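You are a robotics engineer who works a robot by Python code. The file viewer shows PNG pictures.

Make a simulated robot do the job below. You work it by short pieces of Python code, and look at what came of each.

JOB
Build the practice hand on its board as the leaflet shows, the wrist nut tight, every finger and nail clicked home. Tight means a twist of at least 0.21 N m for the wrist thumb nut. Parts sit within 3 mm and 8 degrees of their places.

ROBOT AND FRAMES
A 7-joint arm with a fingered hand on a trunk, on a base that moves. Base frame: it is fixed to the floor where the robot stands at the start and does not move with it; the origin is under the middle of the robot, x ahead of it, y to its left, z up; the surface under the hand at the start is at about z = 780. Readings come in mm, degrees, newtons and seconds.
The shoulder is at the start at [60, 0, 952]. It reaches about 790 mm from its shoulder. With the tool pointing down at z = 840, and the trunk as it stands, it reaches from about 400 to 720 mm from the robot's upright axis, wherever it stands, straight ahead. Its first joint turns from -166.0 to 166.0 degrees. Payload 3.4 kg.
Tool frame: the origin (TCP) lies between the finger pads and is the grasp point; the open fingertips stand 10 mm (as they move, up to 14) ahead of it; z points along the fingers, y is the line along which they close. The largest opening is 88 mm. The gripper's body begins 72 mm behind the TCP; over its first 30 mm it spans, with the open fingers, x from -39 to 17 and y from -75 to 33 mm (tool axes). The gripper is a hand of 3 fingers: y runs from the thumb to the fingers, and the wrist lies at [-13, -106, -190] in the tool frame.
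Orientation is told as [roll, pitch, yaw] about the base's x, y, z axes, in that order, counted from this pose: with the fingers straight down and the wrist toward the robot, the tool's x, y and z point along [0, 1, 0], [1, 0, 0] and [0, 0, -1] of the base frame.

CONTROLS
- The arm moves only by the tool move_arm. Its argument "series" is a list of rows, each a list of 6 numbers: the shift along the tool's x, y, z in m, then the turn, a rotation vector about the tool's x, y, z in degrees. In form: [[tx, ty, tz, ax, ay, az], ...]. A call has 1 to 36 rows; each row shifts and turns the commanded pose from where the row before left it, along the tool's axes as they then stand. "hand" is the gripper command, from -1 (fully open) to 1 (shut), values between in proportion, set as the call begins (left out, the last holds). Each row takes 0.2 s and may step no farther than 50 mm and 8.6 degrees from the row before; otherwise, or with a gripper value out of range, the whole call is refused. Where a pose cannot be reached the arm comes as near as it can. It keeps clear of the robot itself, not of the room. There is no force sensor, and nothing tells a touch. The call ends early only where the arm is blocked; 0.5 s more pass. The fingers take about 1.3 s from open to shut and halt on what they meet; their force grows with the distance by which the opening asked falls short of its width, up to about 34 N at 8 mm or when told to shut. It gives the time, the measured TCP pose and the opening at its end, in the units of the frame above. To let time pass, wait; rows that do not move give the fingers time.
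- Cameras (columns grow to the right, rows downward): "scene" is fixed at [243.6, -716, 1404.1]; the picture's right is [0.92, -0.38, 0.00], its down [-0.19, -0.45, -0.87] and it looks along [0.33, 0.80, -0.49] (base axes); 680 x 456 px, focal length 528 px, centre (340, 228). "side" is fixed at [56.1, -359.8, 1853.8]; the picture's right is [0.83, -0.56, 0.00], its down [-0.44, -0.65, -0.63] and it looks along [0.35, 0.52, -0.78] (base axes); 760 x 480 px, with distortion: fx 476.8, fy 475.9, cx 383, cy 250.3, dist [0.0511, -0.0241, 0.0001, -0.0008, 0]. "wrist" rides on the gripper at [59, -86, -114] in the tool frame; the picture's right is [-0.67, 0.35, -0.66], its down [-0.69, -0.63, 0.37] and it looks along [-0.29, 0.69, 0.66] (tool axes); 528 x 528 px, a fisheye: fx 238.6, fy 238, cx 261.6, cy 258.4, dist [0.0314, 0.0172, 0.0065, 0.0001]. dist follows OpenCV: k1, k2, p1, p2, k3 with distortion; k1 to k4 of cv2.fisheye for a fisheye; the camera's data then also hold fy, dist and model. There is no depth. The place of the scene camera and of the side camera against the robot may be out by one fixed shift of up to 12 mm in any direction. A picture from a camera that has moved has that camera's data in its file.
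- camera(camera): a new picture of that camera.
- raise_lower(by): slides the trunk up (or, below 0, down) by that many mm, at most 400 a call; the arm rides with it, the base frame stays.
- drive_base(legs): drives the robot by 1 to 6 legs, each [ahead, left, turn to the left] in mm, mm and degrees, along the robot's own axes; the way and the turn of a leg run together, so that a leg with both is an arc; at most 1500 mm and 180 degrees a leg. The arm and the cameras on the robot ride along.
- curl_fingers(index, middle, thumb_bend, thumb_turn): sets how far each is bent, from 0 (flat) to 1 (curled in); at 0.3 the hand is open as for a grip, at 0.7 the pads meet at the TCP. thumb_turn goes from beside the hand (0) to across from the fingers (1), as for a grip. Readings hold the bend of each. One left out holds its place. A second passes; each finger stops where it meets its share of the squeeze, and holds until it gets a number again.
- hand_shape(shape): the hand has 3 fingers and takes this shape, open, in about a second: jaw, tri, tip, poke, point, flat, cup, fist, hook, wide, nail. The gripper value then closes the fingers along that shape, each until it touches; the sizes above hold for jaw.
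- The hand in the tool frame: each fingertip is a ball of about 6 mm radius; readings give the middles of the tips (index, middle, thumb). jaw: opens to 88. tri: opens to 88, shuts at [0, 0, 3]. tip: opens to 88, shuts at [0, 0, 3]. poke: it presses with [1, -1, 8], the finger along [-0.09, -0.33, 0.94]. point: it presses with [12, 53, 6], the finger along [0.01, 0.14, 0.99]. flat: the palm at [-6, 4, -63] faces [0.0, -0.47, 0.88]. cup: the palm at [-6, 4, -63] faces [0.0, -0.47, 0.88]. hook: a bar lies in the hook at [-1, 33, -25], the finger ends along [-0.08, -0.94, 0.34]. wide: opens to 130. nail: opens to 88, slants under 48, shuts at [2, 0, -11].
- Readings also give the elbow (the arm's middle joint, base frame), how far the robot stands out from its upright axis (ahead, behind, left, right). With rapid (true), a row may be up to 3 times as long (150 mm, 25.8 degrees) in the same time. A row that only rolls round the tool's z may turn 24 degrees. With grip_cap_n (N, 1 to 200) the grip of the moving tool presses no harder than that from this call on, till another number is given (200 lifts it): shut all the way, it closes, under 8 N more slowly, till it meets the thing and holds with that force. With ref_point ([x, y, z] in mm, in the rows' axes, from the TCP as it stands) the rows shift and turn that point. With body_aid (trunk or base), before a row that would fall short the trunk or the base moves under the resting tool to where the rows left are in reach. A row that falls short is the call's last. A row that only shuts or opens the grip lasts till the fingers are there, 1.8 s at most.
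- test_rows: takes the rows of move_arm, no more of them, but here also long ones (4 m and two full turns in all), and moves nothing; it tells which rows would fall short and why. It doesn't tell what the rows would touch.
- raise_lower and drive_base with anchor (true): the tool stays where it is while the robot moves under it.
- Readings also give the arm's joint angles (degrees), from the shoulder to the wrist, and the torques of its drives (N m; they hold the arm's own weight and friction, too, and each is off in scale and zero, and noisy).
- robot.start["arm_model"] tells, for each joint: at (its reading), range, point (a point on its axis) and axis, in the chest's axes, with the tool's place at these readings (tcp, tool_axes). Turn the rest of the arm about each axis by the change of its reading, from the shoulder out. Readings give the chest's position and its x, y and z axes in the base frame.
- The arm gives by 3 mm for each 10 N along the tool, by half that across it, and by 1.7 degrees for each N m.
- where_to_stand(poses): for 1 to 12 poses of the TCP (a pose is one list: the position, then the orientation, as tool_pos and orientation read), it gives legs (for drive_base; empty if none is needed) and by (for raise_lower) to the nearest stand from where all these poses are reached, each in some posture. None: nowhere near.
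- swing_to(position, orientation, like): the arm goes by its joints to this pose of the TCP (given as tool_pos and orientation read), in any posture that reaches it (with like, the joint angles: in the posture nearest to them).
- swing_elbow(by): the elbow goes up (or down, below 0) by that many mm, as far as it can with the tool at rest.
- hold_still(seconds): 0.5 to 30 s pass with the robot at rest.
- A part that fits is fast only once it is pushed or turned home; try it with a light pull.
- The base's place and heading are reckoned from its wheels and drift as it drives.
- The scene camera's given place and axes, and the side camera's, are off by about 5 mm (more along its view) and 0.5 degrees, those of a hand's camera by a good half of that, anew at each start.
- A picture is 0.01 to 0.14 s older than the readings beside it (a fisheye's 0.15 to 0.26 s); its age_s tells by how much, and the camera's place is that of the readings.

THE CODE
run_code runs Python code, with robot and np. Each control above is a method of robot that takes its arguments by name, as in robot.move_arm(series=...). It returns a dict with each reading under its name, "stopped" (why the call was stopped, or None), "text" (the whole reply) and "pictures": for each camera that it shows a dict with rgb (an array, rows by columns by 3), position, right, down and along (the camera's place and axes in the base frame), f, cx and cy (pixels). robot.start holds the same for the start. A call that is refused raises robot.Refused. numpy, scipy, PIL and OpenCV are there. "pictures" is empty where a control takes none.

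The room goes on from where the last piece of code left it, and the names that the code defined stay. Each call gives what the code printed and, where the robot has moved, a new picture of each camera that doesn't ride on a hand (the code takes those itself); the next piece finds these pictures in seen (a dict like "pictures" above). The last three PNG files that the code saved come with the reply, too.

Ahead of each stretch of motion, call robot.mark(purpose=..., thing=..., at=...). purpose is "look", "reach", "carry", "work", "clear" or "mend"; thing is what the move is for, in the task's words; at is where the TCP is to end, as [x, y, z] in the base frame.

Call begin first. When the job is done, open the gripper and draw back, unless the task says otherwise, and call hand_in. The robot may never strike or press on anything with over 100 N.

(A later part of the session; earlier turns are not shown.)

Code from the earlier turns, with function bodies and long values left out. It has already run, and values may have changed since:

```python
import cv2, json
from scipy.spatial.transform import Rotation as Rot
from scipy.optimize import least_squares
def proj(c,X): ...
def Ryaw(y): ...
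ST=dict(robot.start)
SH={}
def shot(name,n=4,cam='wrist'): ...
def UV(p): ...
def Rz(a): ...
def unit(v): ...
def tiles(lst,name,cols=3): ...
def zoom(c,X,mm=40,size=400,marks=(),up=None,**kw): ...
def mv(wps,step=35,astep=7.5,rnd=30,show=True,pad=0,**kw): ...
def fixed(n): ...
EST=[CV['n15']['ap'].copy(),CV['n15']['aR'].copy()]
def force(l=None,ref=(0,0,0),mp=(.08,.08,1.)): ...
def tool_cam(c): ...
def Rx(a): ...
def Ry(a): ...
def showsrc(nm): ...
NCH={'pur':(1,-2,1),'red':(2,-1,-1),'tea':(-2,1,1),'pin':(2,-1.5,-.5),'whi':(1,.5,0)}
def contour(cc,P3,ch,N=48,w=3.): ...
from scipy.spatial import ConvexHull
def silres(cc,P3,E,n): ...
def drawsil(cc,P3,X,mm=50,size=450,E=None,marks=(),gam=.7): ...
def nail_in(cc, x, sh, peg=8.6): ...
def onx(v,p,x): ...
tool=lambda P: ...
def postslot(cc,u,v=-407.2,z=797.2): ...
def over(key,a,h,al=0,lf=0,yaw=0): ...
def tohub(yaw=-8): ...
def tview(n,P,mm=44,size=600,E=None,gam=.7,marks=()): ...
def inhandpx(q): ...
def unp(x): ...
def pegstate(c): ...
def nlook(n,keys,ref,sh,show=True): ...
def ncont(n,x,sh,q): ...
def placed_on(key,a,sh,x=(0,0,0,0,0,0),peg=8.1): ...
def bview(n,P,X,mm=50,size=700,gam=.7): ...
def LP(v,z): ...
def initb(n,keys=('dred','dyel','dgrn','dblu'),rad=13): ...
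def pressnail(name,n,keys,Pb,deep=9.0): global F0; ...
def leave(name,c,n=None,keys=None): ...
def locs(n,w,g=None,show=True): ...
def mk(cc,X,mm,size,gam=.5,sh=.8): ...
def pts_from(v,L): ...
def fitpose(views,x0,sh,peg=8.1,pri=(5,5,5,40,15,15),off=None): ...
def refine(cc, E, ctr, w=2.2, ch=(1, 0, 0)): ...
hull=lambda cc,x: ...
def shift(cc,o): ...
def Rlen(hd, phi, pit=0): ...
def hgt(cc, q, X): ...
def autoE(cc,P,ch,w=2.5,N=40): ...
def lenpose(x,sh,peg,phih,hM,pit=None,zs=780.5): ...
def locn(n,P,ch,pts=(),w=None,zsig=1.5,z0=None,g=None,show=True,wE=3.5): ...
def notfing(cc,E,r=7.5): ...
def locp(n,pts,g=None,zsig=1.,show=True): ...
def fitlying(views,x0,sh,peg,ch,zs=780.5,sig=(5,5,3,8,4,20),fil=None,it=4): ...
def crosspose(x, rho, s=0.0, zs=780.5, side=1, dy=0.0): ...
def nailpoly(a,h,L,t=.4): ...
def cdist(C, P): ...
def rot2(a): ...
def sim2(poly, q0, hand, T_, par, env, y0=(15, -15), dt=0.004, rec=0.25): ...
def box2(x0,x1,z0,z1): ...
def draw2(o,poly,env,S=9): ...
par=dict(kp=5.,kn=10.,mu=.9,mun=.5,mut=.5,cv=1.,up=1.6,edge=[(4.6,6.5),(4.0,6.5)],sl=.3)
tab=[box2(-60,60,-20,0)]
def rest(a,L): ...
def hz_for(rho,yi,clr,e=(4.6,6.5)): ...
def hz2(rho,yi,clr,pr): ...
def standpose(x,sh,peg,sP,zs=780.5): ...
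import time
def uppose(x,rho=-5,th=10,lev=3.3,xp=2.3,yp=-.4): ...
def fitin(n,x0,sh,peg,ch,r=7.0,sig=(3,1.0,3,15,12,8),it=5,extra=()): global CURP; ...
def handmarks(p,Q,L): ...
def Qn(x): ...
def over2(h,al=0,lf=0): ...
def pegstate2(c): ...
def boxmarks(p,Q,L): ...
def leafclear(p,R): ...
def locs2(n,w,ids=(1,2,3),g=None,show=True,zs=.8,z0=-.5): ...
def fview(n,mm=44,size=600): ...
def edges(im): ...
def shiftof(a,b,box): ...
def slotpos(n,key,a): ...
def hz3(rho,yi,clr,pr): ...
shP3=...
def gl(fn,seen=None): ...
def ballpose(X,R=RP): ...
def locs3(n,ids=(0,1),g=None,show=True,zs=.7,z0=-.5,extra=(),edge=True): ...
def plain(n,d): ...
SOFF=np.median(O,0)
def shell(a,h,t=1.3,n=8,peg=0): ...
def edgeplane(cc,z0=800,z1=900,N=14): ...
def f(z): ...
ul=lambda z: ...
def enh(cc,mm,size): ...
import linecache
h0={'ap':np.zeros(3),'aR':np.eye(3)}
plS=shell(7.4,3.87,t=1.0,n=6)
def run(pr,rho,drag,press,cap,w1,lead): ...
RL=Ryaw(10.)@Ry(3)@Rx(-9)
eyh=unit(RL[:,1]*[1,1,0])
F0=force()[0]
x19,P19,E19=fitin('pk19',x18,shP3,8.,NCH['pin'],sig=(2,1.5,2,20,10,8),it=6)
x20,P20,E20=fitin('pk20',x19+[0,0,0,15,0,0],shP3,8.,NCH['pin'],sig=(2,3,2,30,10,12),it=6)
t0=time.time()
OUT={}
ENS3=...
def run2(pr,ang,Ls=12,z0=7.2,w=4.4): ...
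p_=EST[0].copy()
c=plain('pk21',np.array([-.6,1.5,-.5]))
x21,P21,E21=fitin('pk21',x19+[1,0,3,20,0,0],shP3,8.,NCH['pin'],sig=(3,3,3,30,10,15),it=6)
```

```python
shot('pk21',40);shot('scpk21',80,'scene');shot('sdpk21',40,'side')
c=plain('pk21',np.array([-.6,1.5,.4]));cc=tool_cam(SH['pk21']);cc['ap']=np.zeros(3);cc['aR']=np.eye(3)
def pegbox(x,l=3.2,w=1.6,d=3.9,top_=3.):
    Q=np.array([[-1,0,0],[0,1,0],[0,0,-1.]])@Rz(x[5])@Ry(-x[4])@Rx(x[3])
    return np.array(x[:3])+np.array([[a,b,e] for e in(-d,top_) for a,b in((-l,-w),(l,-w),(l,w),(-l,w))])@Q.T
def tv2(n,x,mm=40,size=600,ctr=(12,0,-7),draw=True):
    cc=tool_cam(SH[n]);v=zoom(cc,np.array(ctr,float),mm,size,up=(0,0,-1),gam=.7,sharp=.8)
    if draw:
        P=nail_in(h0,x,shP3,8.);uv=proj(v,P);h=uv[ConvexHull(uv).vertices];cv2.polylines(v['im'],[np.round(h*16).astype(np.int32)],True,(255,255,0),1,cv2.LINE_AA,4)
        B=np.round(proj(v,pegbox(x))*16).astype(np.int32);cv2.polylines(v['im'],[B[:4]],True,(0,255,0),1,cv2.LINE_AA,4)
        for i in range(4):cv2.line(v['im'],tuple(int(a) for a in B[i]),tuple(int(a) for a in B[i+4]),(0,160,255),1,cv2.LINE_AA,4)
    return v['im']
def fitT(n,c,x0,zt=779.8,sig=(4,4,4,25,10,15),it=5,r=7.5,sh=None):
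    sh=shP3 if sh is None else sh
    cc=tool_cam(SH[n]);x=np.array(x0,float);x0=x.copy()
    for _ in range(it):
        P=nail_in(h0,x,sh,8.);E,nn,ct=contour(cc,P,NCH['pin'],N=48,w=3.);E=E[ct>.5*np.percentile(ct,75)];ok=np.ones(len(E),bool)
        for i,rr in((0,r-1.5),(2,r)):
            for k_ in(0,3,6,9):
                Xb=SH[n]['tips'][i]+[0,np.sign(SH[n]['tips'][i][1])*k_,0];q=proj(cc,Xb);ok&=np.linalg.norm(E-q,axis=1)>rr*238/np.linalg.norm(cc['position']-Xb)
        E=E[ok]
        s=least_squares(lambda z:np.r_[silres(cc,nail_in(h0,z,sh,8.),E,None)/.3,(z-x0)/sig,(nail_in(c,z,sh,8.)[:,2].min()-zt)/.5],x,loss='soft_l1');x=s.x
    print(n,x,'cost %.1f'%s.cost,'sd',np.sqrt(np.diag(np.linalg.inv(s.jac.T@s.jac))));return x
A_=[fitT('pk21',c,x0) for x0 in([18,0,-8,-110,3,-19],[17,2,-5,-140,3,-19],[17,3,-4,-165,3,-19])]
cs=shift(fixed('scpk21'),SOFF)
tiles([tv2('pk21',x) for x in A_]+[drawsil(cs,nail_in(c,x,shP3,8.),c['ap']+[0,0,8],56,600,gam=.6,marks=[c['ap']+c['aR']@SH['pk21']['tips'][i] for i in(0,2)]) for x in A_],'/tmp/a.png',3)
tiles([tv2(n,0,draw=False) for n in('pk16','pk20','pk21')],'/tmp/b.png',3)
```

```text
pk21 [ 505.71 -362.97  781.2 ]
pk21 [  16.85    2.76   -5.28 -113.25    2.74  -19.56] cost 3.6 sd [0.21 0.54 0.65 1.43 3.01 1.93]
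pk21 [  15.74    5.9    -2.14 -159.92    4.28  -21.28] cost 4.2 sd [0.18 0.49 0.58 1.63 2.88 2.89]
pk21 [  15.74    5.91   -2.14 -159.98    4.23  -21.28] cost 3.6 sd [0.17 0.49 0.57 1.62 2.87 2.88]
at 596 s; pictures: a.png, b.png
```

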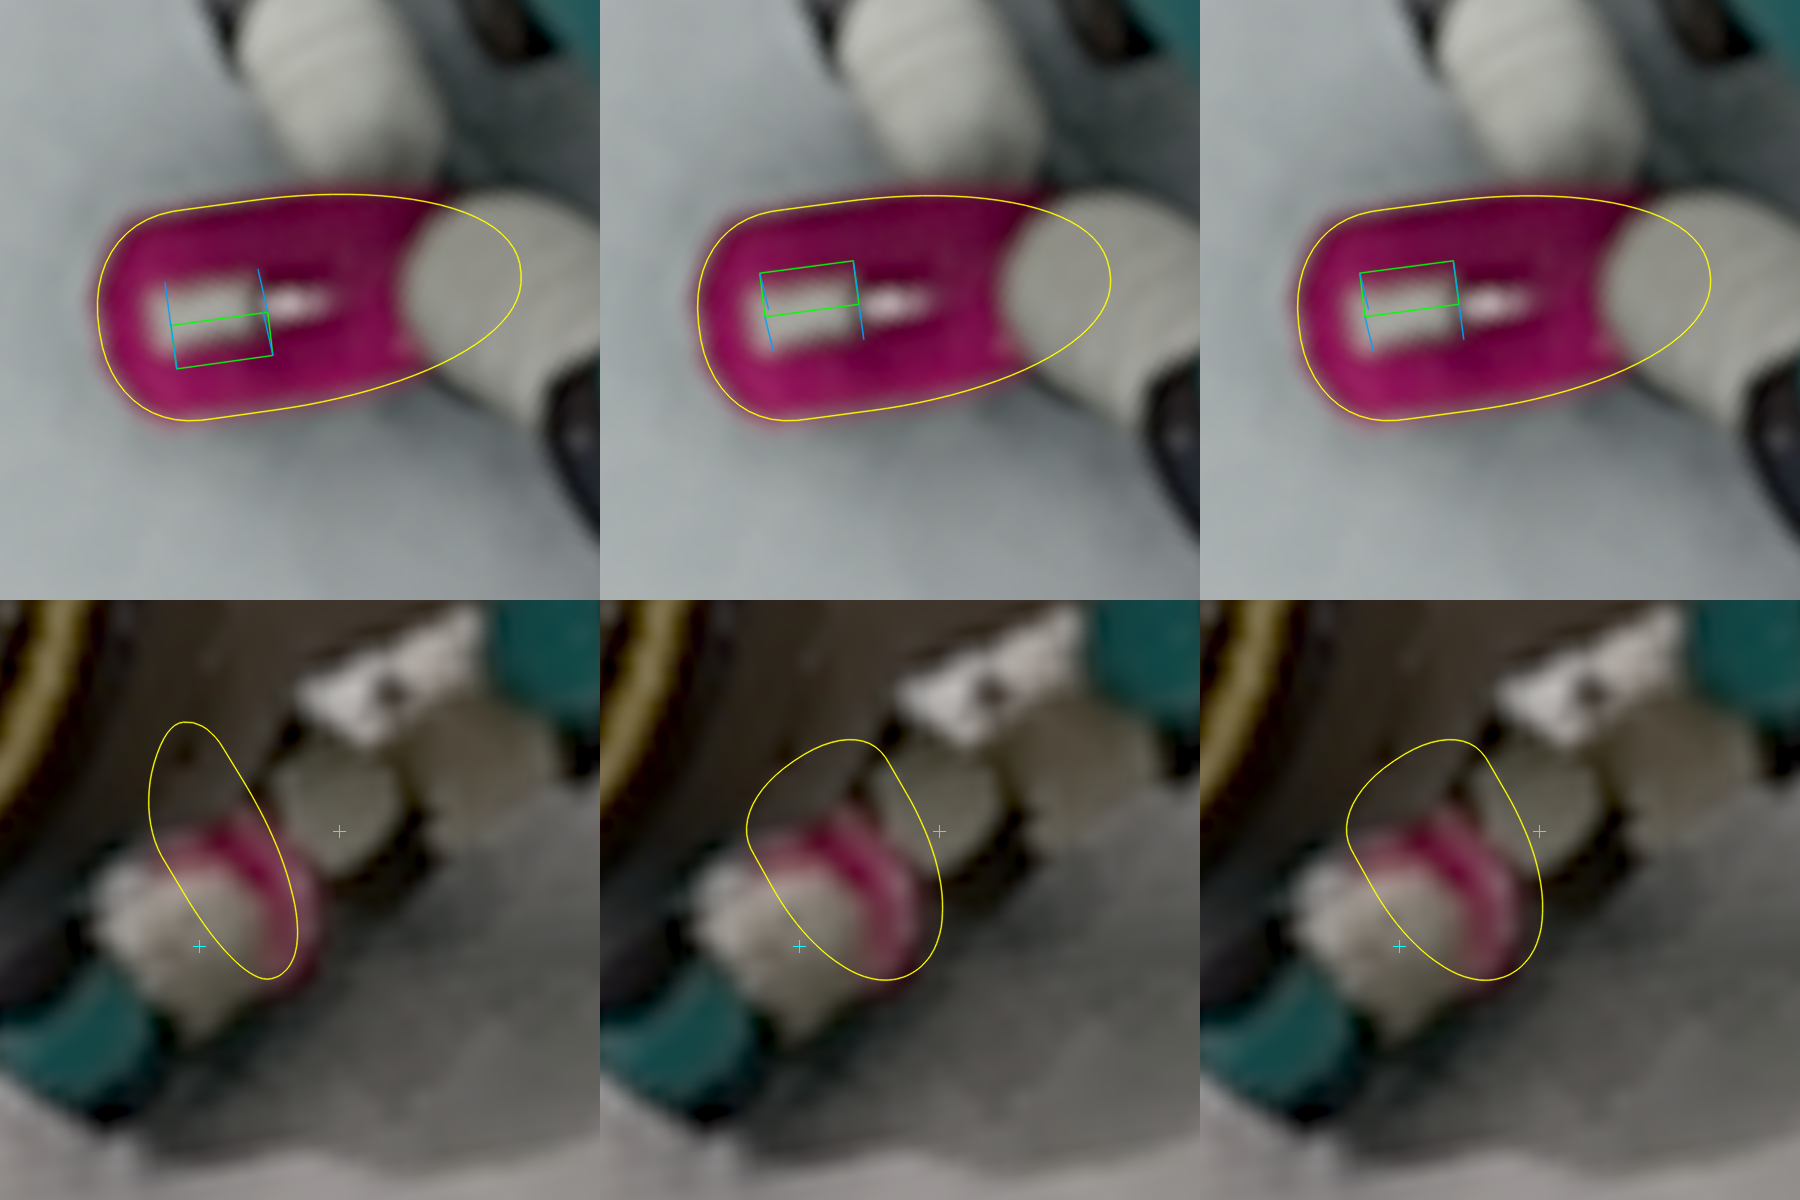

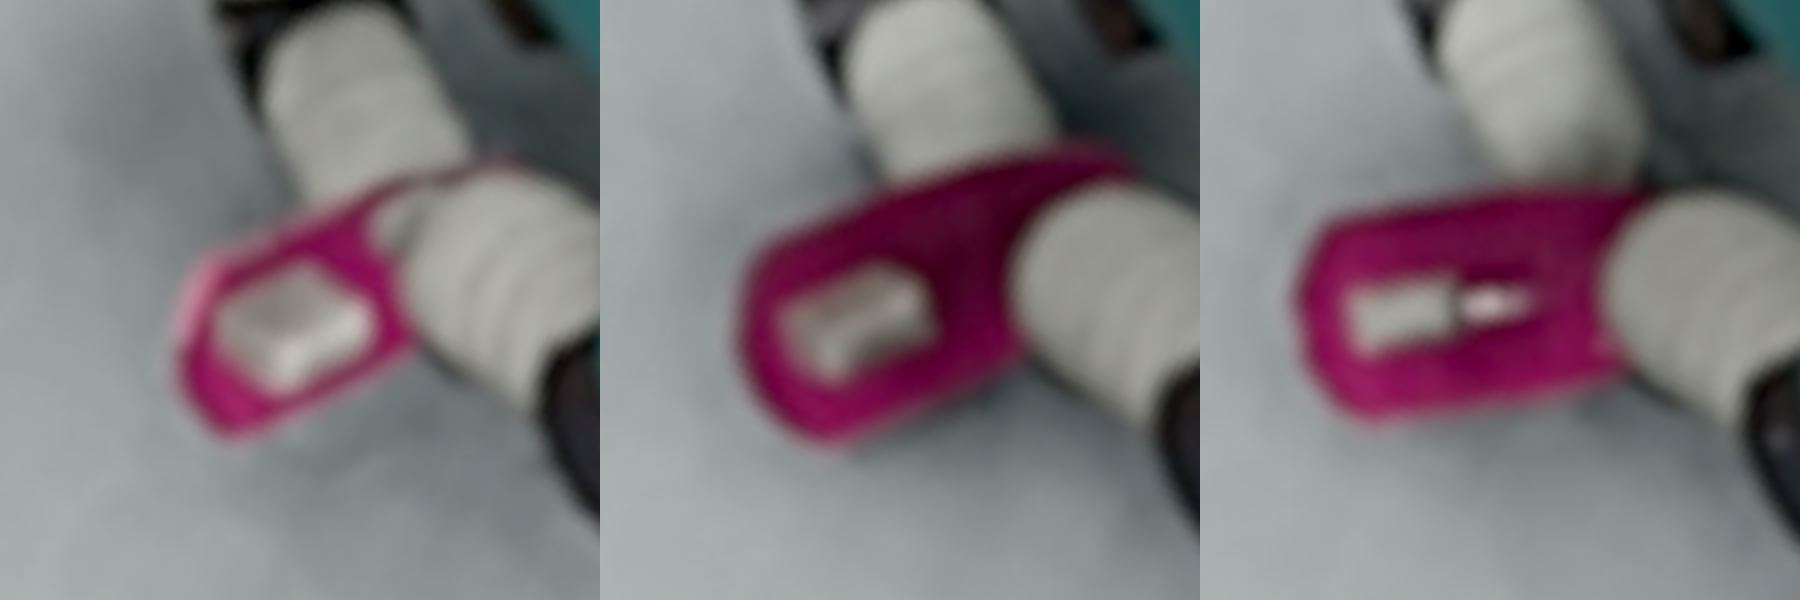

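```python
def nailcloud(L=28.8,a=7.3,h=3.8,dp=3.9,pl=3.2,pw=1.7,sp=8.,d=.8,tk=.45):
    _,_,_,_,s0,pb,s1,pt,kh=shP3;P=[];hull=[]
    for s in np.r_[.15,.5,np.arange(1.,L-.6,d),L-.5,L-.15]:
        g=(np.clip(1-(np.clip(s0-s,0,None)/s0)**pb,0,1)**(1/pb))*np.clip(1-(np.clip(s-s1,0,None)/(L-s1))**2,0,1)**pt
        w=max(a*g-tk*.7,.2);hh=h-tk;Rr=((a-tk*.7)**2+(hh-tk)**2)/(2*(hh-tk));al=np.arcsin(min(w/Rr,1));n=max(2,int(2*al*Rr/d)+1)
        drop=(1-g)*1.2
        for j,q in enumerate(np.linspace(-al,al,n)):
            P.append([s-sp,Rr*np.sin(q),hh-Rr+Rr*np.cos(q)-drop]);hull.append(j in(0,n-1) or (j%2==0))
    ns=len(P)
    for z in np.arange(-dp+tk,h-1.2,d*1.3):
        for x in np.linspace(-pl+tk,pl-tk,6):
            for y in np.linspace(-pw+tk,pw-tk,3):
                if z>-dp+tk+.01 and abs(x)<pl-tk-.01 and abs(y)<.1: continue
                P.append([x,y,z]);hull.append(z<-dp+tk+.01 and abs(x)>pl-tk-.01 and abs(y)>.1)
    return np.array(P),np.array(hull),ns
def sim3d(Q0,X0,caps,T_,mut,muf,wpeg,dt=5e-4,rec=.1,cloud=None,tk=.45):
    # Q0 (N,3,3), X0 (N,3) peg root, table z=0; caps(t)->(A,B (N,G,3), r (G,), soft mask)
    Pc,hl,ns=cloud or CL;N=len(X0);cs_=Pc[:ns].mean(0);cp=Pc[ns:].mean(0);com=cs_*(1-wpeg[:,None])+cp*wpeg[:,None]
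    w_=np.r_[np.full(ns,.7/ns),np.full(len(Pc)-ns,.3/(len(Pc)-ns))];D=Pc-w_@Pc;Ib=np.eye(3)*(w_*(D**2).sum(1)).sum()-(D*w_[:,None]).T@D;Ii=np.linalg.inv(Ib)
    Q=Q0.copy();X=X0+np.einsum('nij,nj->ni',Q,com);V_=np.zeros((N,3));W=np.zeros((N,3));H=Pc[hl];Pf=Pc.astype(np.float32);P2=(Pf**2).sum(1)
    k=1.2e5;c_=160.;out=[];A0,B0,r,mk=caps(0.);G=len(r);Uf=np.zeros((N,G,3));Ut=np.zeros((N,len(H),2));ar=np.arange(N)[:,None];mg=muf[:,None]*mk+.4*(1-mk)
    for it in range(int(T_/dt)+1):
        t=it*dt;A,B,r,mk=caps(t);vA=(A-A0)/dt;A0=A;root=X-np.einsum('nij,nj->ni',Q,com)
        a=(A-root[:,None])@Q;e=(B-A)@Q;l=np.linalg.norm(e,axis=2);e=e/l[...,None];af=a.reshape(-1,3).astype(np.float32);ef=e.reshape(-1,3).astype(np.float32)
        tt=ef@Pf.T-(af*ef).sum(1)[:,None];tc=np.clip(tt,0,l.reshape(-1,1).astype(np.float32));d2=P2-2*(af@Pf.T)+(af**2).sum(1)[:,None]-tc*(2*tt-tc)
        i=d2.argmin(1);j=np.arange(N*G);p=Pc[i].reshape(N,G,3);q=a+tc[j,i].reshape(N,G,1)*e;dv=p-q;dd=np.linalg.norm(dv,axis=2)+1e-9;pen=r+tk-dd
        n=(dv/dd[...,None])@Q.transpose(0,2,1);rr=(p-com[:,None])@Q.transpose(0,2,1)-n*tk;vr=V_[:,None]+np.cross(W[:,None],rr)-vA;vn=(vr*n).sum(2)
        fn=np.where(pen>0,np.clip(k*np.minimum(pen,1.)-c_*vn,0,None),0);vt=vr-vn[...,None]*n;Uf=Uf+vt*dt;Uf-=(Uf*n).sum(2)[...,None]*n
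        ft=-k*.7*Uf-c_*.7*vt;m=np.linalg.norm(ft,axis=2)+1e-9;s=np.minimum(1,mg*fn/m);ft*=s[...,None];Uf*=s[...,None];f=ft+fn[...,None]*n
        F=f.sum(1);M=np.cross(rr,f).sum(1);F[:,2]-=9810
        hz=root[:,2:3]+Q[:,2,:]@H.T-tk;ni,hi=np.nonzero(hz<0);Un=np.zeros_like(Ut)
        if len(ni):
            cn=np.maximum(np.bincount(ni,minlength=N),2)[ni]/2.;rt=np.einsum('kij,kj->ki',Q[ni],H[hi]-com[ni]);rt[:,2]-=tk;v=V_[ni]+np.cross(W[ni],rt)
            fz=np.clip(-k*hz[ni,hi]-c_*v[:,2]/cn,0,None);u=Ut[ni,hi]+v[:,:2]*dt;fx=-k*.7*u-c_*.7*v[:,:2]/cn[:,None];s=np.minimum(1,mut[ni]*fz/(np.linalg.norm(fx,axis=1)+1e-9))[:,None];Un[ni,hi]=u*s
            f=np.c_[fx*s,fz];np.add.at(F,ni,f);np.add.at(M,ni,np.cross(rt,f))
        Ut=Un;V_+=F*dt;Wb=np.einsum('nji,nj->ni',Q,W);Wb=Wb+((np.einsum('nji,nj->ni',Q,M)-np.cross(Wb,Wb@Ib))@Ii)*dt;Wb*=1-3*dt;W=np.einsum('nij,nj->ni',Q,Wb)
        X=X+V_*dt;Q=Rot.from_rotvec(W*dt).as_matrix()@Q
        if it%int(round(rec/dt))==0: out.append((t,root.copy(),Q.copy(),A.copy(),B.copy(),r))
    return out
CL=nailcloud();print(CL[0].shape,CL[1].sum(),CL[0][:CL[2]].mean(0),CL[0][CL[2]:].mean(0))
RAD=np.array([6.,6.2,.4,.4,.4,.4]);MK=np.array([1,1,0,0,0,0.])
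def capsN(p,R,ci,ct):
    ex=np.array([4.5,0,0]);wi=ci+[0,-4.2,6.1];wt=ct+[0,3.4,6.1]
    A=np.stack([ci,ct,wi-ex,wi-ex+[0,1.5,-.45],wt-ex,wt-ex+[0,-1.5,-.45]],1);B=np.stack([ci+[1,14.5,-3],ct+[0,-17.3,-2],wi+ex,wi+ex+[0,1.5,-.45],wt+ex,wt+ex+[0,-1.5,-.45]],1)
    return p[:,None]+A@R.T,p[:,None]+B@R.T,RAD,MK
def Qof(x): return np.array([[-1,0,0],[0,1,0],[0,0,-1.]])@Rz(x[5])@Ry(-x[4])@Rx(x[3])
def lagged(wps,T_,dly=.08,tau=.12,dt=5e-4):
    # wps: list of (t,vec); returns the lagging path as an array
    ts=np.arange(0,T_+2*dt,dt);U=np.stack([np.interp(ts-dly,[w[0] for w in wps],[w[1][i] for w in wps]) for i in range(len(wps[0][1]))],1)
    from scipy.signal import lfilter
    al=dt/tau
    for _ in range(2): U=lfilter([al],[1,al-1],U-U[0],axis=0)+U[0]
    return U
def d3(o,n,S=7,cloud=None):
    t,root,Q,A,B,r=o;Pw=root[n]+(cloud or CL)[0]@Q[n].T;im=np.full((420,330,3),255,np.uint8);c0=(A[n,0]+A[n,1])/2
    for oy,ax in((150,lambda P:np.c_[P[:,0]-c0[0],P[:,2]]),(330,lambda P:np.c_[P[:,0]-c0[0],P[:,1]-c0[1]-4])):
        f=lambda P:np.round(ax(P)*[S,-S]+[165,oy]).astype(int)
        for i,q in enumerate(f(Pw)): cv2.circle(im,tuple(int(v) for v in q),2,(200,30,120) if i<(cloud or CL)[2] else (90,90,90),-1)
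        for g in range(len(r)):
            for q in f(np.array([A[n,g],B[n,g]])): cv2.circle(im,tuple(int(v) for v in q),max(2,int(r[g]*S)),(0,0,200),1)
    cv2.line(im,(0,150),(330,150),(0,0,0),1);cv2.putText(im,'t%.1f up%.0f'%(t,np.degrees(np.arcsin(Q[n,2,2]))),(5,15),0,.5,(255,0,0),1);return im
print(Ryaw(0.))
rng=np.random.default_rng(1);NE=24
def ens(): return dict(mut=rng.uniform(.3,.8,NE),muf=rng.uniform(.7,1.2,NE),wpeg=rng.uniform(.1,.4,NE))
EN=ens()
def release(th,rho,alpha,hand,gaps,T_,side=-1,sP=None,hclr=0.,tilt=8.,fd=None):
    # flat pinch; side -1: peg toward the thumb; alpha: base-down turn in the grip
    R=Ryaw(0.)@Ry(th)@Rx(rho);sP=rng.uniform(17.5,20.5,NE) if sP is None else np.full(NE,sP);Qs=[];Xs=[];ps=[];ci0=np.array([3.2,4.3,-10.4]);ct0=ci0+13.05*np.array([0,-np.cos(np.radians(tilt)),-np.sin(np.radians(tilt))])
    ax=unit(ci0-ct0)
    for n in range(NE):
        zz=-side*ax;xx=Rot.from_rotvec(ax*np.radians(-alpha+rng.normal(0,3))).as_matrix()@np.array([-1.,0,0]);Qt=np.c_[xx,np.cross(zz,xx),zz]
        mid=ci0-ax*6.43;Xt=mid-Qt@np.array([sP[n]-8,rng.normal(0,.4),3.25]);Pw=(Xt+CL[0]@Qt.T)@R.T
        fl=min((R@ci0)[2]-6.9,(R@(ct0+[0,-17.3,-2]))[2]-6.2,(R@(ci0+[1,14.5,-3]))[2]-6);z=max(-(Pw[:,2].min()-.45)+hclr+rng.uniform(0,.6),-fl)
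        ps.append([0,0,z]);Qs.append(R@Qt);Xs.append(R@Xt+[0,0,z])
    ps=np.array(ps);U=lagged(hand,T_);fd=rng.uniform(0,.15,NE) if fd is None else np.full(NE,fd)
    def caps(t):
        w=np.interp(t-fd,[g[0] for g in gaps],[g[1] for g in gaps]);u=U[int(t/5e-4)];cen=np.clip(w/5,0,1)*1.5
        Rt=Ryaw(0.)@Ry(th+u[3])@Rx(rho+u[4]);piv=np.array([3,-2,-11.])
        return capsN(ps+u[:3]+R@piv-Rt@piv,Rt,ci0+np.outer(w/2+cen,[0,1,0]),ct0-np.outer(w/2-cen,[0,1,0]))
    return sim3d(np.array(Qs),np.array(Xs),caps,T_,**EN),ps
up_=lambda o:np.round(np.degrees(np.arcsin(np.clip(o[2][:,2,2],-1,1)))).astype(int)
t0=time.time()
o,ps=release(3,-9,0,[(0,[0]*5),(.2,[-8,0,.2,0,0]),(.4,[-10,0,.3,0,0]),(1.0,[-10,0,.3,0,0]),(1.2,[-10.5,0,1.3,0,0]),(2.,[-19,0,5.5,0,0])],[(0,0),(.08,5)],2.5,sP=20.)
print(time.time()-t0);print(up_(o[0]),up_(o[10]),up_(o[-1]),np.round(EN['mut'],1),sep='\n')
tiles([d3(o[i],n) for n in(0,1) for i in(0,2,5,10,17,25)],'/tmp/a.png',6)
```

```text
(686, 3) 333 [5.28 0.   2.35] [ 0.    0.   -0.97]
[[ 0.  1.  0.]
 [ 1.  0.  0.]
 [ 0.  0. -1.]]
13.451138257980347
[1 1 1 1 1 1 1 1 1 1 1 1 2 1 1 1 1 1 1 1 1 1 1 1]
[-28   2 -37   3 -33 -28   1 -21 -12  33   5 -10 -29   5 -26   1  42 -31 -34 -32  -1 -31 -29   0]
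[ 58  43 -16  45  -6  66  43  57  72  28  45  40  11  43  56  43  19   7 -11  -3  40   3   9  42]
[0.6 0.8 0.4 0.8 0.5 0.5 0.7 0.5 0.6 0.3 0.7 0.6 0.5 0.7 0.5 0.5 0.4 0.5 0.4 0.4 0.7 0.4 0.5 0.8]
at 596 s; pictures: a.png
```

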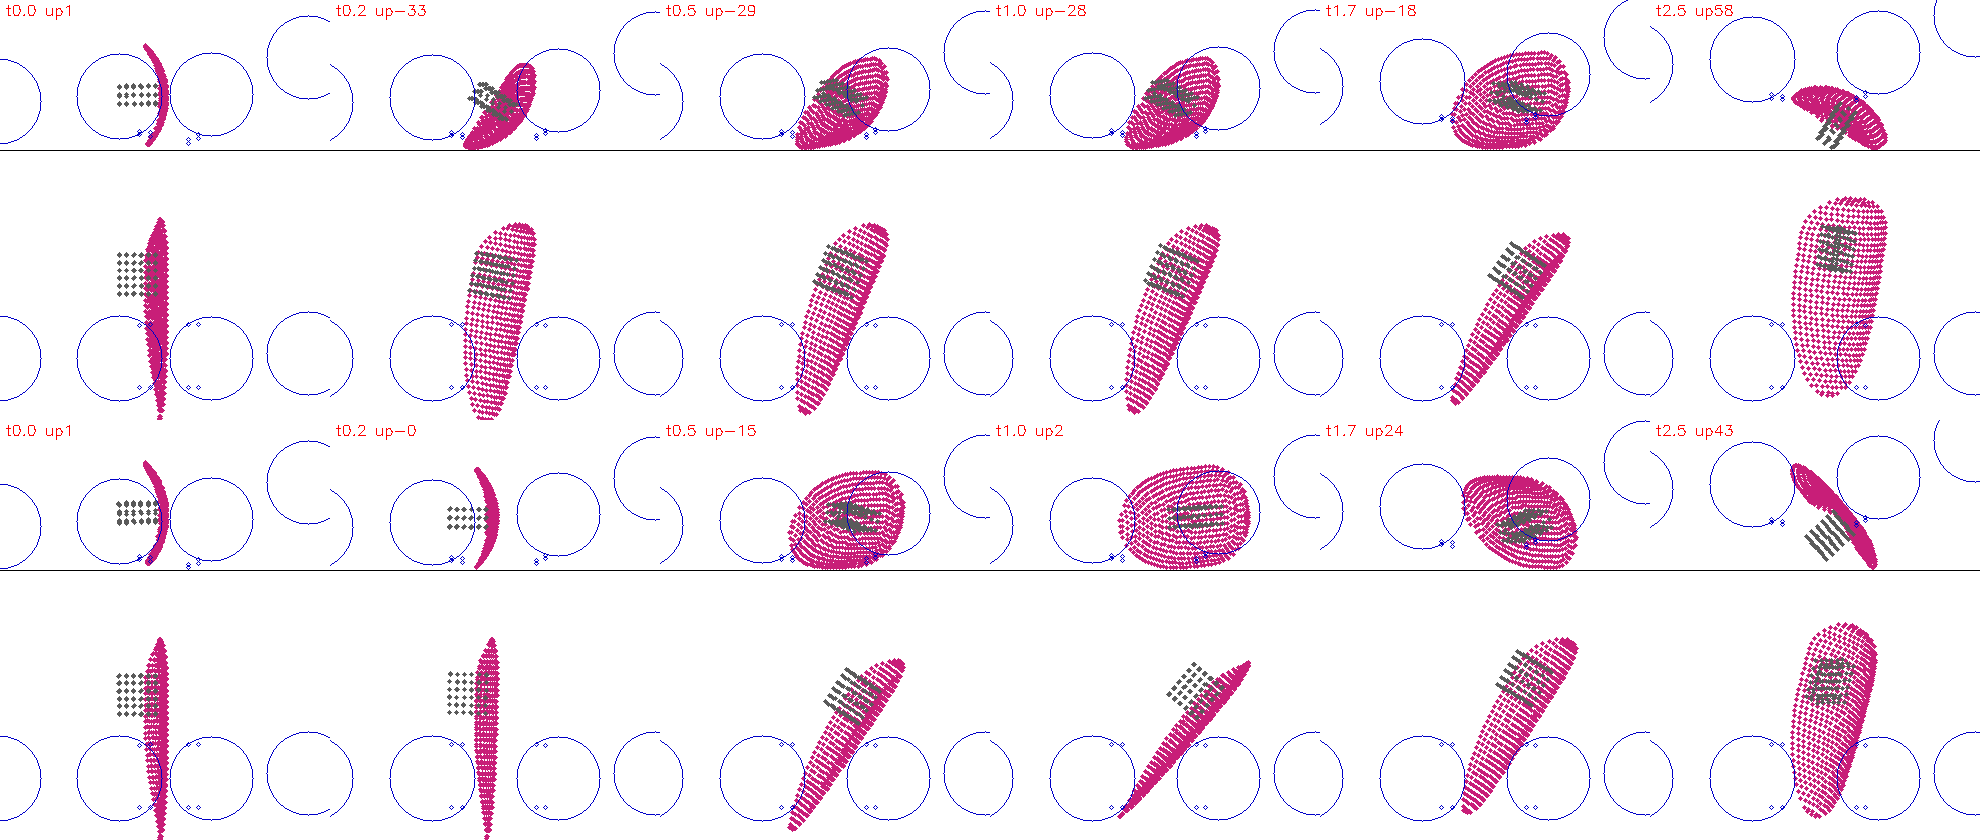

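```python
src=''.join(linecache.getlines(sorted([k for k in linecache.cache if k.startswith('code') and k[4:].isdigit()],key=lambda s:int(s[4:]))[-2]))
s2=src[src.index('def release'):src.index('up_=lambda')].replace("(R@(ct0+[0,-17.3,-2]))[2]-6.2,(R@(ci0+[1,14.5,-3]))[2]-6)","(R@(ct0+[0,-17.3-gaps[-1][1]/2+1.5,-2]))[2]-6.2,(R@(ci0+[1,14.5+gaps[-1][1]/2+1.5,-3]))[2]-6)")
exec(s2)
EN=dict(mut=np.tile([.2,.3,.45,.7],6),muf=np.repeat([.35,.7,1.1],8),wpeg=rng.uniform(.1,.4,NE))
RES={}
def trial(name,*a,**k):
    o,ps=release(*a,**k);RES[name]=o;u=up_(o[-1]);print(name,'h %.1f'%ps[:,2].mean(),'lean0',up_(o[0])[0],'ok',(u>20).sum(),'/',NE,u.tolist());return o
Z=[0]*5;t0=time.time()
away=[(0,Z),(.7,Z),(1.2,[-8,0,3,0,0]),(1.5,[-10,-4,14,0,0])]
trial('S1',-20,-22,0,away,[(0,0),(.25,16)],2.)
trial('S1b',-20,-32,0,away,[(0,0),(.25,16)],2.)
trial('S2',-10,-30,40,away,[(0,0),(.25,16)],2.)
trial('S4',-15,20,0,[(t,np.array(v)*[-1,1,1,1,1]) for t,v in away],[(0,0),(.25,16)],2.,side=1)
print(time.time()-t0)
tiles([d3(RES[k][i],9) for k in('S1b','S2') for i in(0,2,4,8,13,20)],'/tmp/a.png',6)
```

```text
S1 h 6.3 lean0 13 ok 11 / 24 [-88, 72, 72, 72, 72, -88, -88, -88, -88, -88, 72, -88, 69, -88, -88, 58, -88, -88, 34, -88, -88, 57, 35, 57]
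S1b h 12.1 lean0 23 ok 20 / 24 [-88, 72, 72, 72, 72, -88, -88, 54, 69, 59, 72, 62, 69, 71, -88, 42, 62, 57, 57, 62, 72, 38, 41, 57]
S2 h 10.6 lean0 22 ok 18 / 24 [66, 72, 72, 72, 9, 72, 3, -5, 68, 61, 72, 56, 62, 59, 57, 57, 63, 63, 57, -3, 65, 2, 0, 69]
S4 h 4.3 lean0 27 ok 23 / 24 [72, 72, 56, 72, 72, 72, 65, 61, 57, 65, 58, 72, 72, 69, 72, 60, -66, 57, 30, 32, 29, 32, 30, 38]
42.473230838775635
at 596 s; pictures: a.png
```

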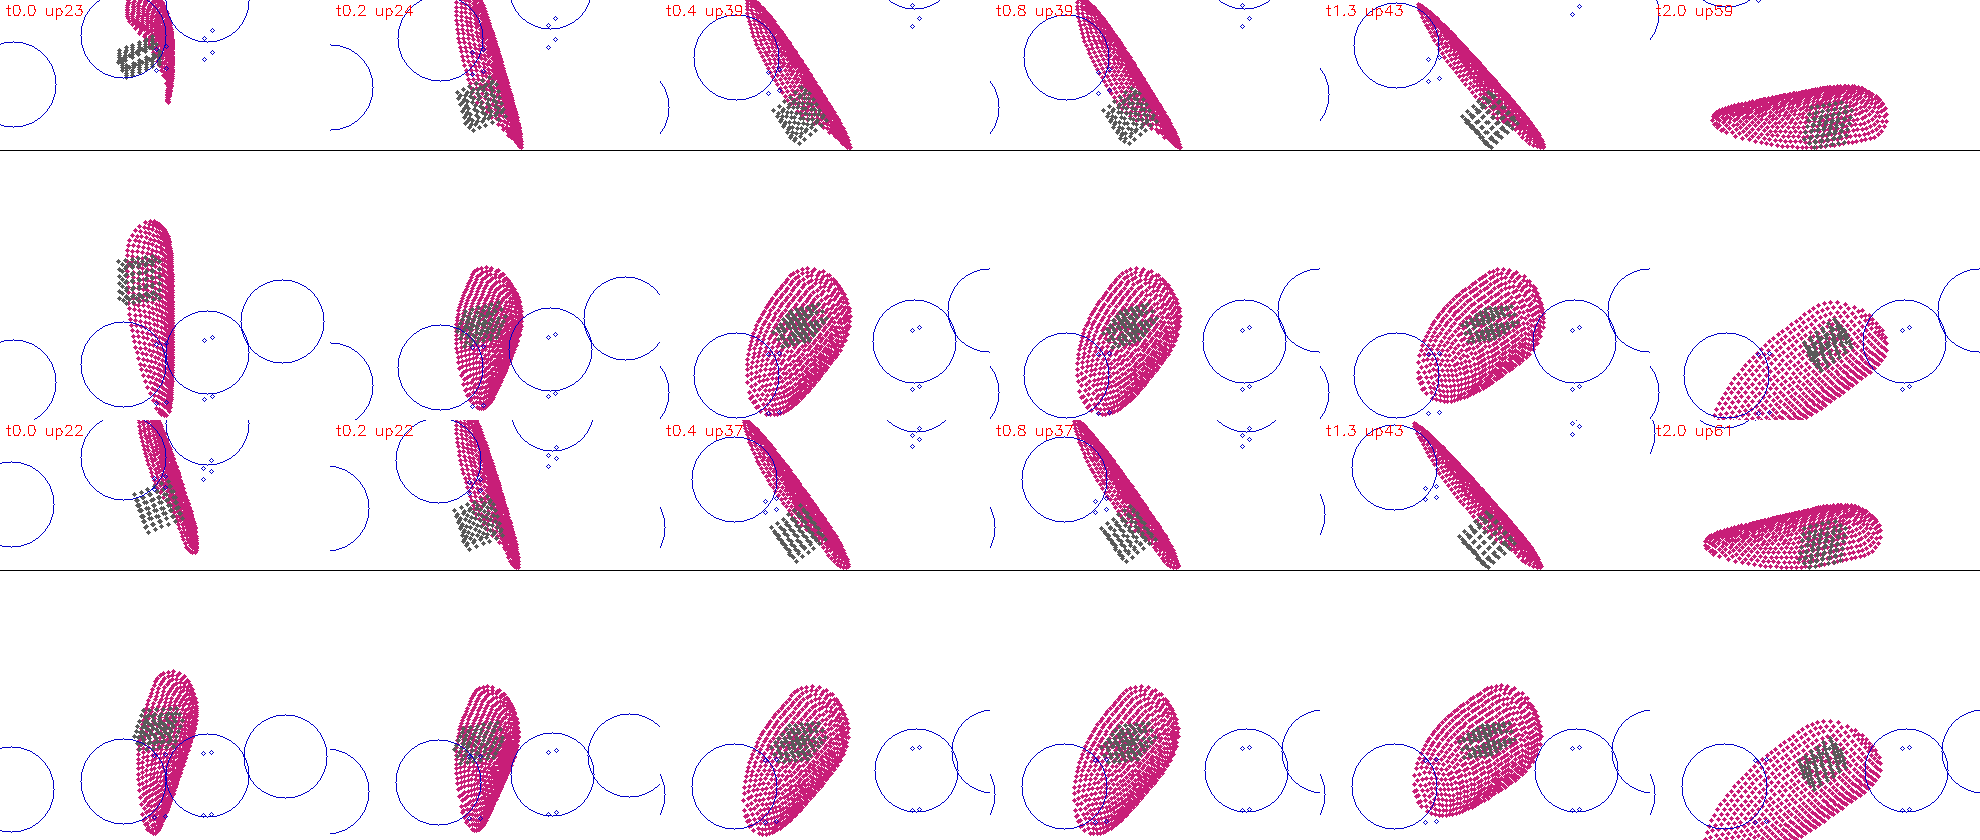

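```python
t0=time.time()
for th,rho,w in((-20,-32,7),(-15,-38,7),(-15,-38,12),(-5,-40,10),(-15,-44,10)):
    trial('st1 %d %d %d'%(th,rho,w),th,rho,0,[(0,Z),(1,Z)],[(0,0),(w/68,w)],.8)
    R=Ryaw(0.)@Ry(th)@Rx(rho);print('    cam',round((R@np.array([62.5,-94,-122.]))[2]-20),'body',round((R@np.array([17,-75,-72.]))[2]))
print(time.time()-t0)
tiles([d3(RES[k][-1],n) for k in('st1 -20 -32 7','st1 -15 -38 12') for n in(0,3,8,11,16,19)],'/tmp/a.png',6)
```

```text
st1 -20 -32 7 h 9.9 lean0 22 ok 18 / 24 [-88, 41, 22, 15, 72, -89, -85, -68, 24, 26, 25, 22, 28, 30, 24, 25, 26, 28, 27, 27, 29, 27, 25, 17]
    cam 9 body 14
st1 -15 -38 7 h 12.8 lean0 29 ok 19 / 24 [69, 40, 34, 31, 45, 22, 24, 28, -87, 26, 27, 17, 37, 20, 20, 24, 27, 22, 27, -80, 30, 25, 26, 21]
    cam 1 body 6
st1 -15 -38 12 h 14.3 lean0 29 ok 21 / 24 [70, 39, 27, 69, 72, 39, 38, 39, 33, 32, 18, 26, 46, -89, 26, 34, 30, 24, 30, 11, 33, 27, 21, 28]
    cam 1 body 6
st1 -5 -40 10 h 14.5 lean0 32 ok 15 / 24 [69, 41, 42, -85, 44, 41, 33, 36, -88, 27, 34, -88, 42, -83, 72, 34, -88, 19, 19, -89, 29, 16, 23, 24]
    cam 7 body 5
st1 -15 -44 10 h 16.9 lean0 35 ok 15 / 24 [47, 17, 36, 38, 42, 70, 38, -84, 12, -88, 27, 26, 29, 29, -84, -81, 25, 18, 18, 17, 39, 28, 25, 23]
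    cam -14 body -5
26.432518243789673
at 596 s; pictures: a.png
```

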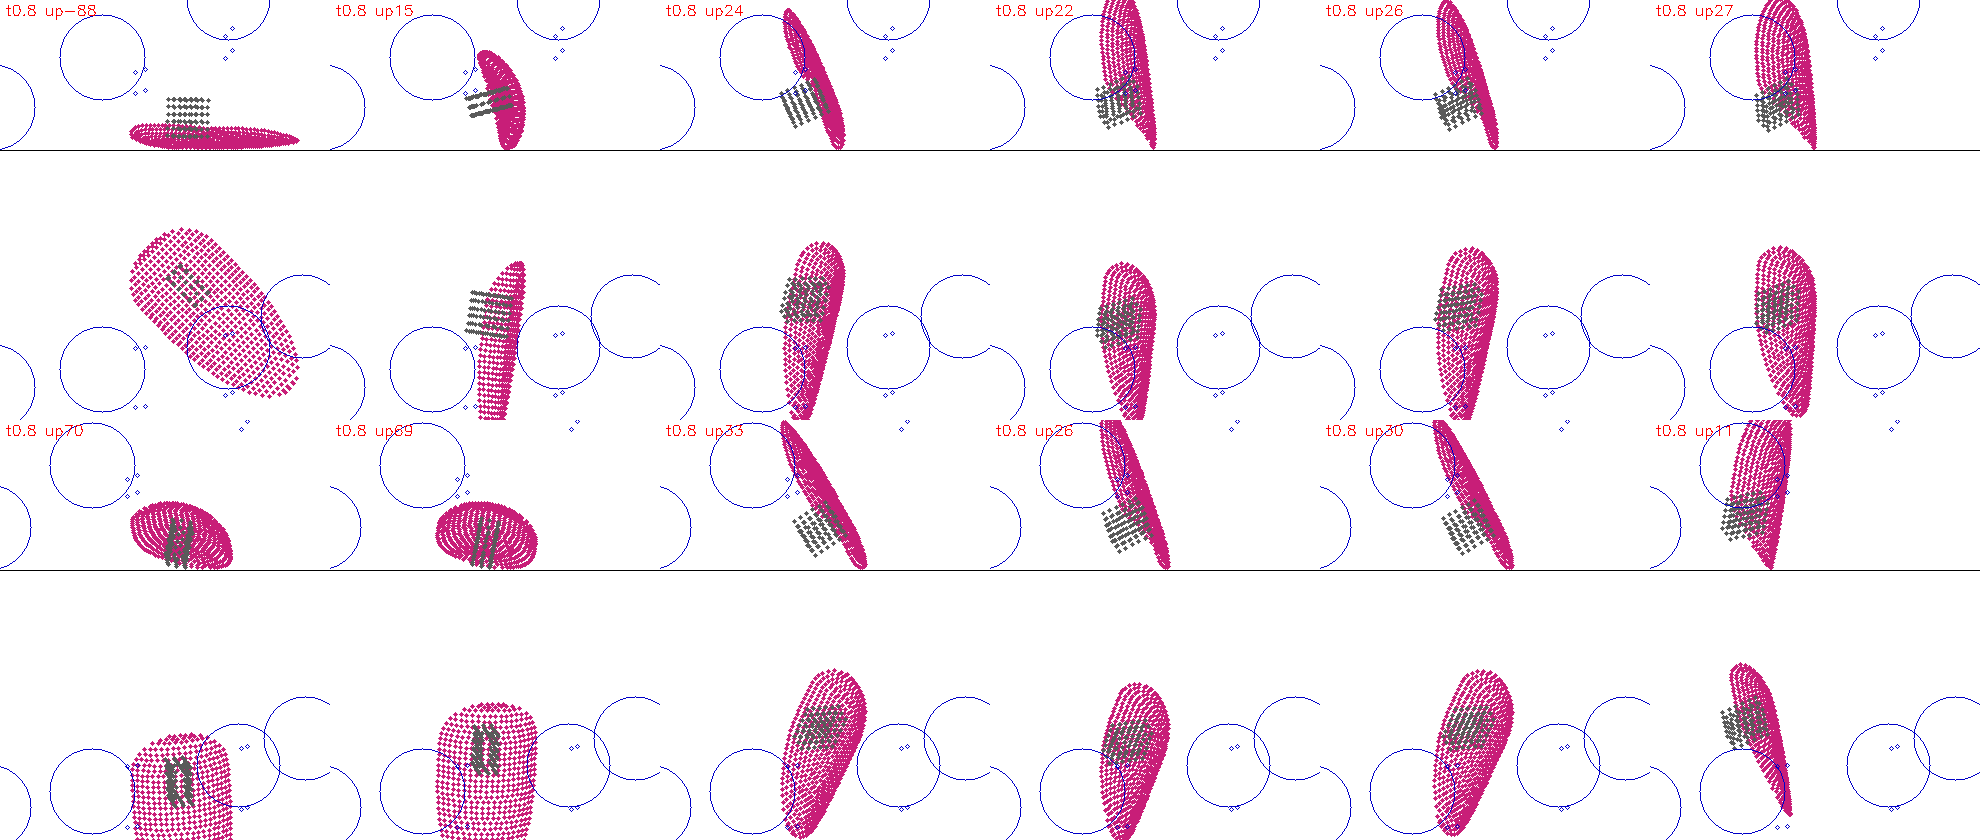

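```python
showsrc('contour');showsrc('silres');print(NCH)
def pegpts(x,pg):
    l,w,d,top_=pg;return np.array(x[:3])+np.array([[a,b,e] for e in(-d,top_) for a,b in((-l,-w),(l,-w),(l,w),(-l,w))])@Qof(x).T
VW=['pk16','pk19','pk20','pk21'];CT={n:plain(n,np.array([-.6,1.5,-.2 if n!='pk21' else .3])) for n in VW};TC={n:tool_cam(SH[n]) for n in VW}
X0_=np.array([[15.3,-5.4,-11.6,-98,4,1.5],[15.3,-5.4,-12,-98,3,1.5],[16.5,-3.6,-10.9,-118,6,-2],[16,5,-3,-140,3,-20.]])
sh0=np.array(shP3,float).copy();sh0[1]=7.3;q0=np.r_[sh0,8.,3.2,1.6,3.9,2.9,X0_.ravel()];sq=np.r_[[1.5,.6,.5,.1,2,.8,3,.2,.3],1,.6,.5,.6,.5,np.tile([3,3,3,25,10,10],4)];q=q0.copy()
def unp(q): return q[:9],q[9],q[10:14],q[14:].reshape(-1,6)
for it in range(5):
    sh_,ps_,pg_,Xs_=unp(q);Es=[];Ep=[]
    for n,x in zip(VW,Xs_):
        cc=TC[n];E,nn,ct=contour(cc,nail_in(h0,x,sh_,ps_),NCH['pin'],N=60,w=3.);E=E[ct>.5*np.percentile(ct,75)];ok=np.ones(len(E),bool)
        for i,rr in((0,4.),(2,7.5)):
            for k_ in(0,3,6,9):
                Xb=SH[n]['tips'][i]+[0,np.sign(SH[n]['tips'][i][1])*k_,0];u_=proj(cc,Xb);ok&=np.linalg.norm(E-u_,axis=1)>rr*238/np.linalg.norm(cc['position']-Xb)
        Es.append(E[ok]);E,nn,ct=contour(cc,pegpts(x,pg_),(0,1,0),N=24,w=2.2);Ep.append(E[ct>.45*np.percentile(ct,75)])
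    def f(q):
        sh_,ps_,pg_,Xs_=unp(q);o=[(q-q0)/sq]
        for n,x,E,E2 in zip(VW,Xs_,Es,Ep):
            o+=[silres(TC[n],nail_in(h0,x,sh_,ps_),E,None)/.3,silres(TC[n],pegpts(x,pg_),E2,None)/.4]
            if n!='pk16':o+=[[(nail_in(CT[n],x,sh_,ps_)[:,2].min()-779.9)/.8]]
            if n in('pk16','pk19'):o+=[[(np.linalg.norm(nail_in(h0,x,sh_,ps_)-[3.2,4.2,-10.4],axis=1).min()-5.9)/.3]]
        return np.concatenate(o)
    s=least_squares(f,q,loss='soft_l1',x_scale=sq);q=s.x
sh_,ps_,pg_,Xs_=unp(q);print(s.cost,sh_,ps_,pg_,Xs_,sep='\n');print(np.sqrt(np.diag(np.linalg.inv(s.jac.T@s.jac)))[:14])
def tv3(n,x,sh,ps,pg,mm=40,size=500,ctr=(10,0,-7),Es=()):
    cc=tool_cam(SH[n]);v=zoom(cc,np.array(ctr,float),mm,size,up=(0,0,-1),gam=.7,sharp=.8)
    for P,col in((nail_in(h0,x,sh,ps),(255,255,0)),(pegpts(x,pg),(0,255,0))):
        uv=proj(v,P);cv2.polylines(v['im'],[np.round(uv[ConvexHull(uv).vertices]*16).astype(np.int32)],True,col,1,cv2.LINE_AA,4)
    cv2.polylines(v['im'],[np.round(uv[:4]*16).astype(np.int32)],True,(0,160,255),1,cv2.LINE_AA,4);return v['im']
tiles([tv3(n,x,sh_,ps_,pg_) for n,x in zip(VW,Xs_)],'/tmp/a.png',4)
```

```text
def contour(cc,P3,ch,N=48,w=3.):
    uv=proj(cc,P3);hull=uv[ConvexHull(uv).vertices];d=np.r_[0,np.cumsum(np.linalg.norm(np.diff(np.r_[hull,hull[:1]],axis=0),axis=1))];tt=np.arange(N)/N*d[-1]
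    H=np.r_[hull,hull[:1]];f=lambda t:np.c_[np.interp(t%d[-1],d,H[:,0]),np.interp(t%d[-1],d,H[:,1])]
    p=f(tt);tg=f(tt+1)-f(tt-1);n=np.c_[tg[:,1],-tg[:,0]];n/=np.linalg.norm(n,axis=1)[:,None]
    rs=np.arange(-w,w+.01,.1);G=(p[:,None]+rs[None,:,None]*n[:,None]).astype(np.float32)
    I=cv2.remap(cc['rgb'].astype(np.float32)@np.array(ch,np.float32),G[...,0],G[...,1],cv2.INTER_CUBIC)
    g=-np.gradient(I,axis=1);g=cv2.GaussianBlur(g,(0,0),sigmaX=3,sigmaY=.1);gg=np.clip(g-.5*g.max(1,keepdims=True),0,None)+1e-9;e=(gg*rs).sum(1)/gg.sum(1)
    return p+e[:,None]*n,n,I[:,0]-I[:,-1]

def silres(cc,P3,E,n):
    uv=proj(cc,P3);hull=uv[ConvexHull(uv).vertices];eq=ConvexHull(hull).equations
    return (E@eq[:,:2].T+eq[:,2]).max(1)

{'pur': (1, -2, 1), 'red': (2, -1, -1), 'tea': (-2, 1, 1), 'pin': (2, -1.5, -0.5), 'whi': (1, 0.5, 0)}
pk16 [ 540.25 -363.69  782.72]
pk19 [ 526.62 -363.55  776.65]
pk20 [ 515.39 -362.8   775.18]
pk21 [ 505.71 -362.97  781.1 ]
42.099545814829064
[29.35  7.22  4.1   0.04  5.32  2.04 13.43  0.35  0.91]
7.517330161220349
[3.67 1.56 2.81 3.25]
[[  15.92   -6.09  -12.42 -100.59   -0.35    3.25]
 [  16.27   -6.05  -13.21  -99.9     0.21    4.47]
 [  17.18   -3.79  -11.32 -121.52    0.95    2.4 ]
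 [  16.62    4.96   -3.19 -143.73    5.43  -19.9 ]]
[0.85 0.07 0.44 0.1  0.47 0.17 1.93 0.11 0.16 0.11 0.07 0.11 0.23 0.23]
at 596 s; pictures: a.png
```

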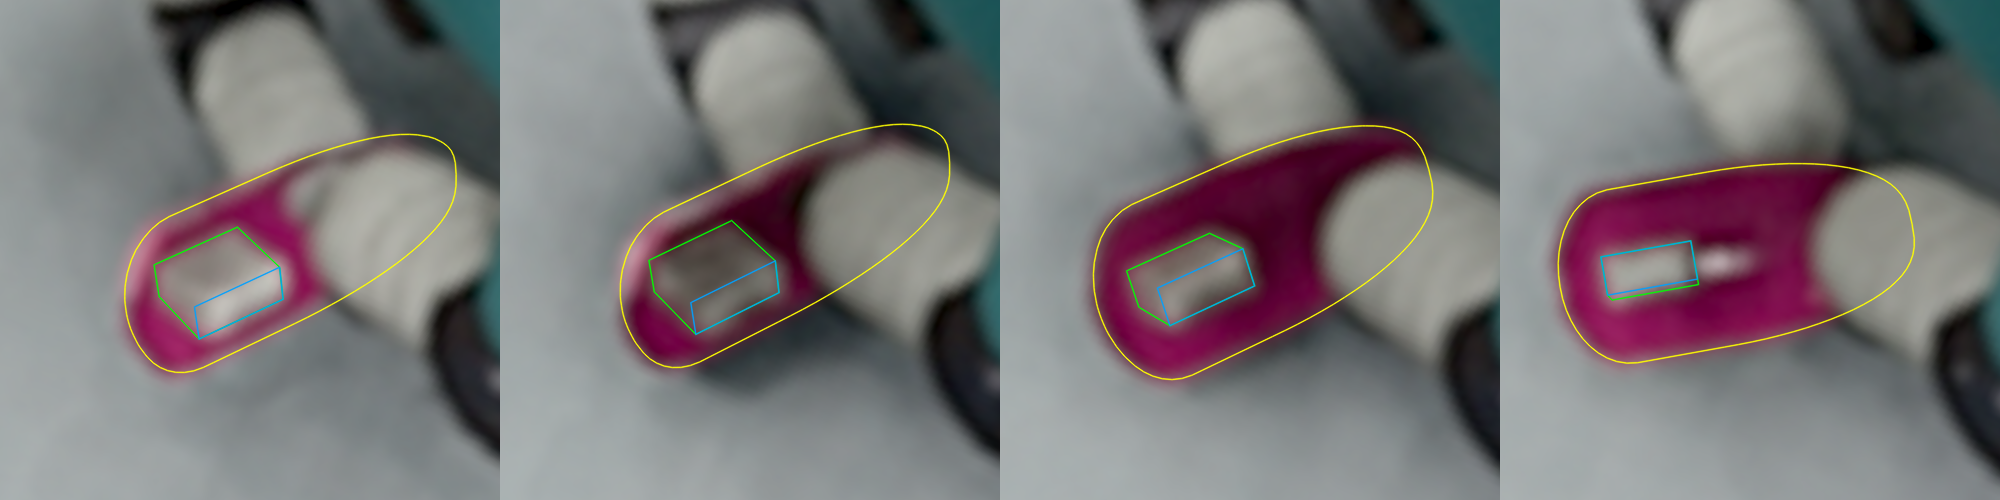

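```python
shP4=np.array([28.9,7.22,4.0,.04,5.32,2.04,12.,.42,.91]);PSP=7.5;pgP=np.array([3.6,1.55,3.0,3.2]);x21=Xs_[3].copy()
CL=nailcloud(L=28.9,a=7.22,h=4.,dp=3.1,pl=3.6,pw=1.55,sp=7.5)
s3=src[src.index('def sim3d'):src.index('CL=nailcloud')].replace('k=1.2e5;c_=160.','k=6e4;c_=270.');exec(s3)
exec(s2.replace('sP[n]-8','sP[n]-7.5').replace('tilt=8.','tilt=10.5').replace('3.25]','3.5]').replace('rng.uniform(17.5,20.5,NE)','rng.uniform(18,21,NE)'))
EN=dict(mut=np.tile([.2,.3,.45,.7],6),muf=np.repeat([.35,.6,1.],8),wpeg=rng.uniform(.15,.4,NE))
t0=time.time()
away=[(0,Z),(.5,Z),(1.0,[-10,0,1,0,0]),(1.3,[-14,-4,12,0,0])]
fast=[(0,Z),(.2,[-10,0,0,0,0]),(.5,[-18,0,1,0,0]),(.9,[-24,-4,12,0,0])]
for th,rho,w,al,h_ in((-20,-34,14,0,away),(-20,-34,14,0,fast),(-12,-39,14,0,away),(-12,-39,14,0,fast),(-20,-32,14,22,away)):
    trial('%d %d w%d al%d %s'%(th,rho,w,al,'away' if h_ is away else 'fast'),th,rho,al,h_,[(0,0),(w/68,w)],1.7)
print(time.time()-t0)
```

```text
-20 -34 w14 al0 away h 12.2 lean0 22 ok 15 / 24 [-23, 74, -88, 74, 73, -88, -88, -88, 72, 64, 72, 66, 74, 70, -6, 49, -88, 70, 71, 20, 69, -5, 71, 63]
-20 -34 w14 al0 fast h 12.2 lean0 22 ok 17 / 24 [74, -88, 74, 74, 74, -88, -88, -88, -88, 74, 74, 74, 74, -16, 74, 74, 74, 74, -9, 74, 74, 74, 74, 74]
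-12 -39 w14 al0 away h 14.9 lean0 28 ok 16 / 24 [-88, -2, 63, 74, 74, -88, 37, 71, 70, -88, 74, 74, -88, 74, -88, 74, 72, -88, 66, 68, 1, 67, 71, 55]
-12 -39 w14 al0 fast h 14.9 lean0 28 ok 16 / 24 [-88, -88, 74, 74, 74, -88, -88, -88, 74, 74, 74, 74, 74, 74, 74, -88, -88, 74, 74, -88, 74, 74, 74, 74]
-20 -32 w14 al22 away h 11.1 lean0 20 ok 12 / 24 [25, 71, 2, -8, 24, 19, 74, -11, -13, 21, 67, -5, 17, 74, 2, 13, 40, -88, 66, 12, 72, 64, 5, 65]
46.14325189590454
at 596 s; pictures: none, as the robot has not moved
```

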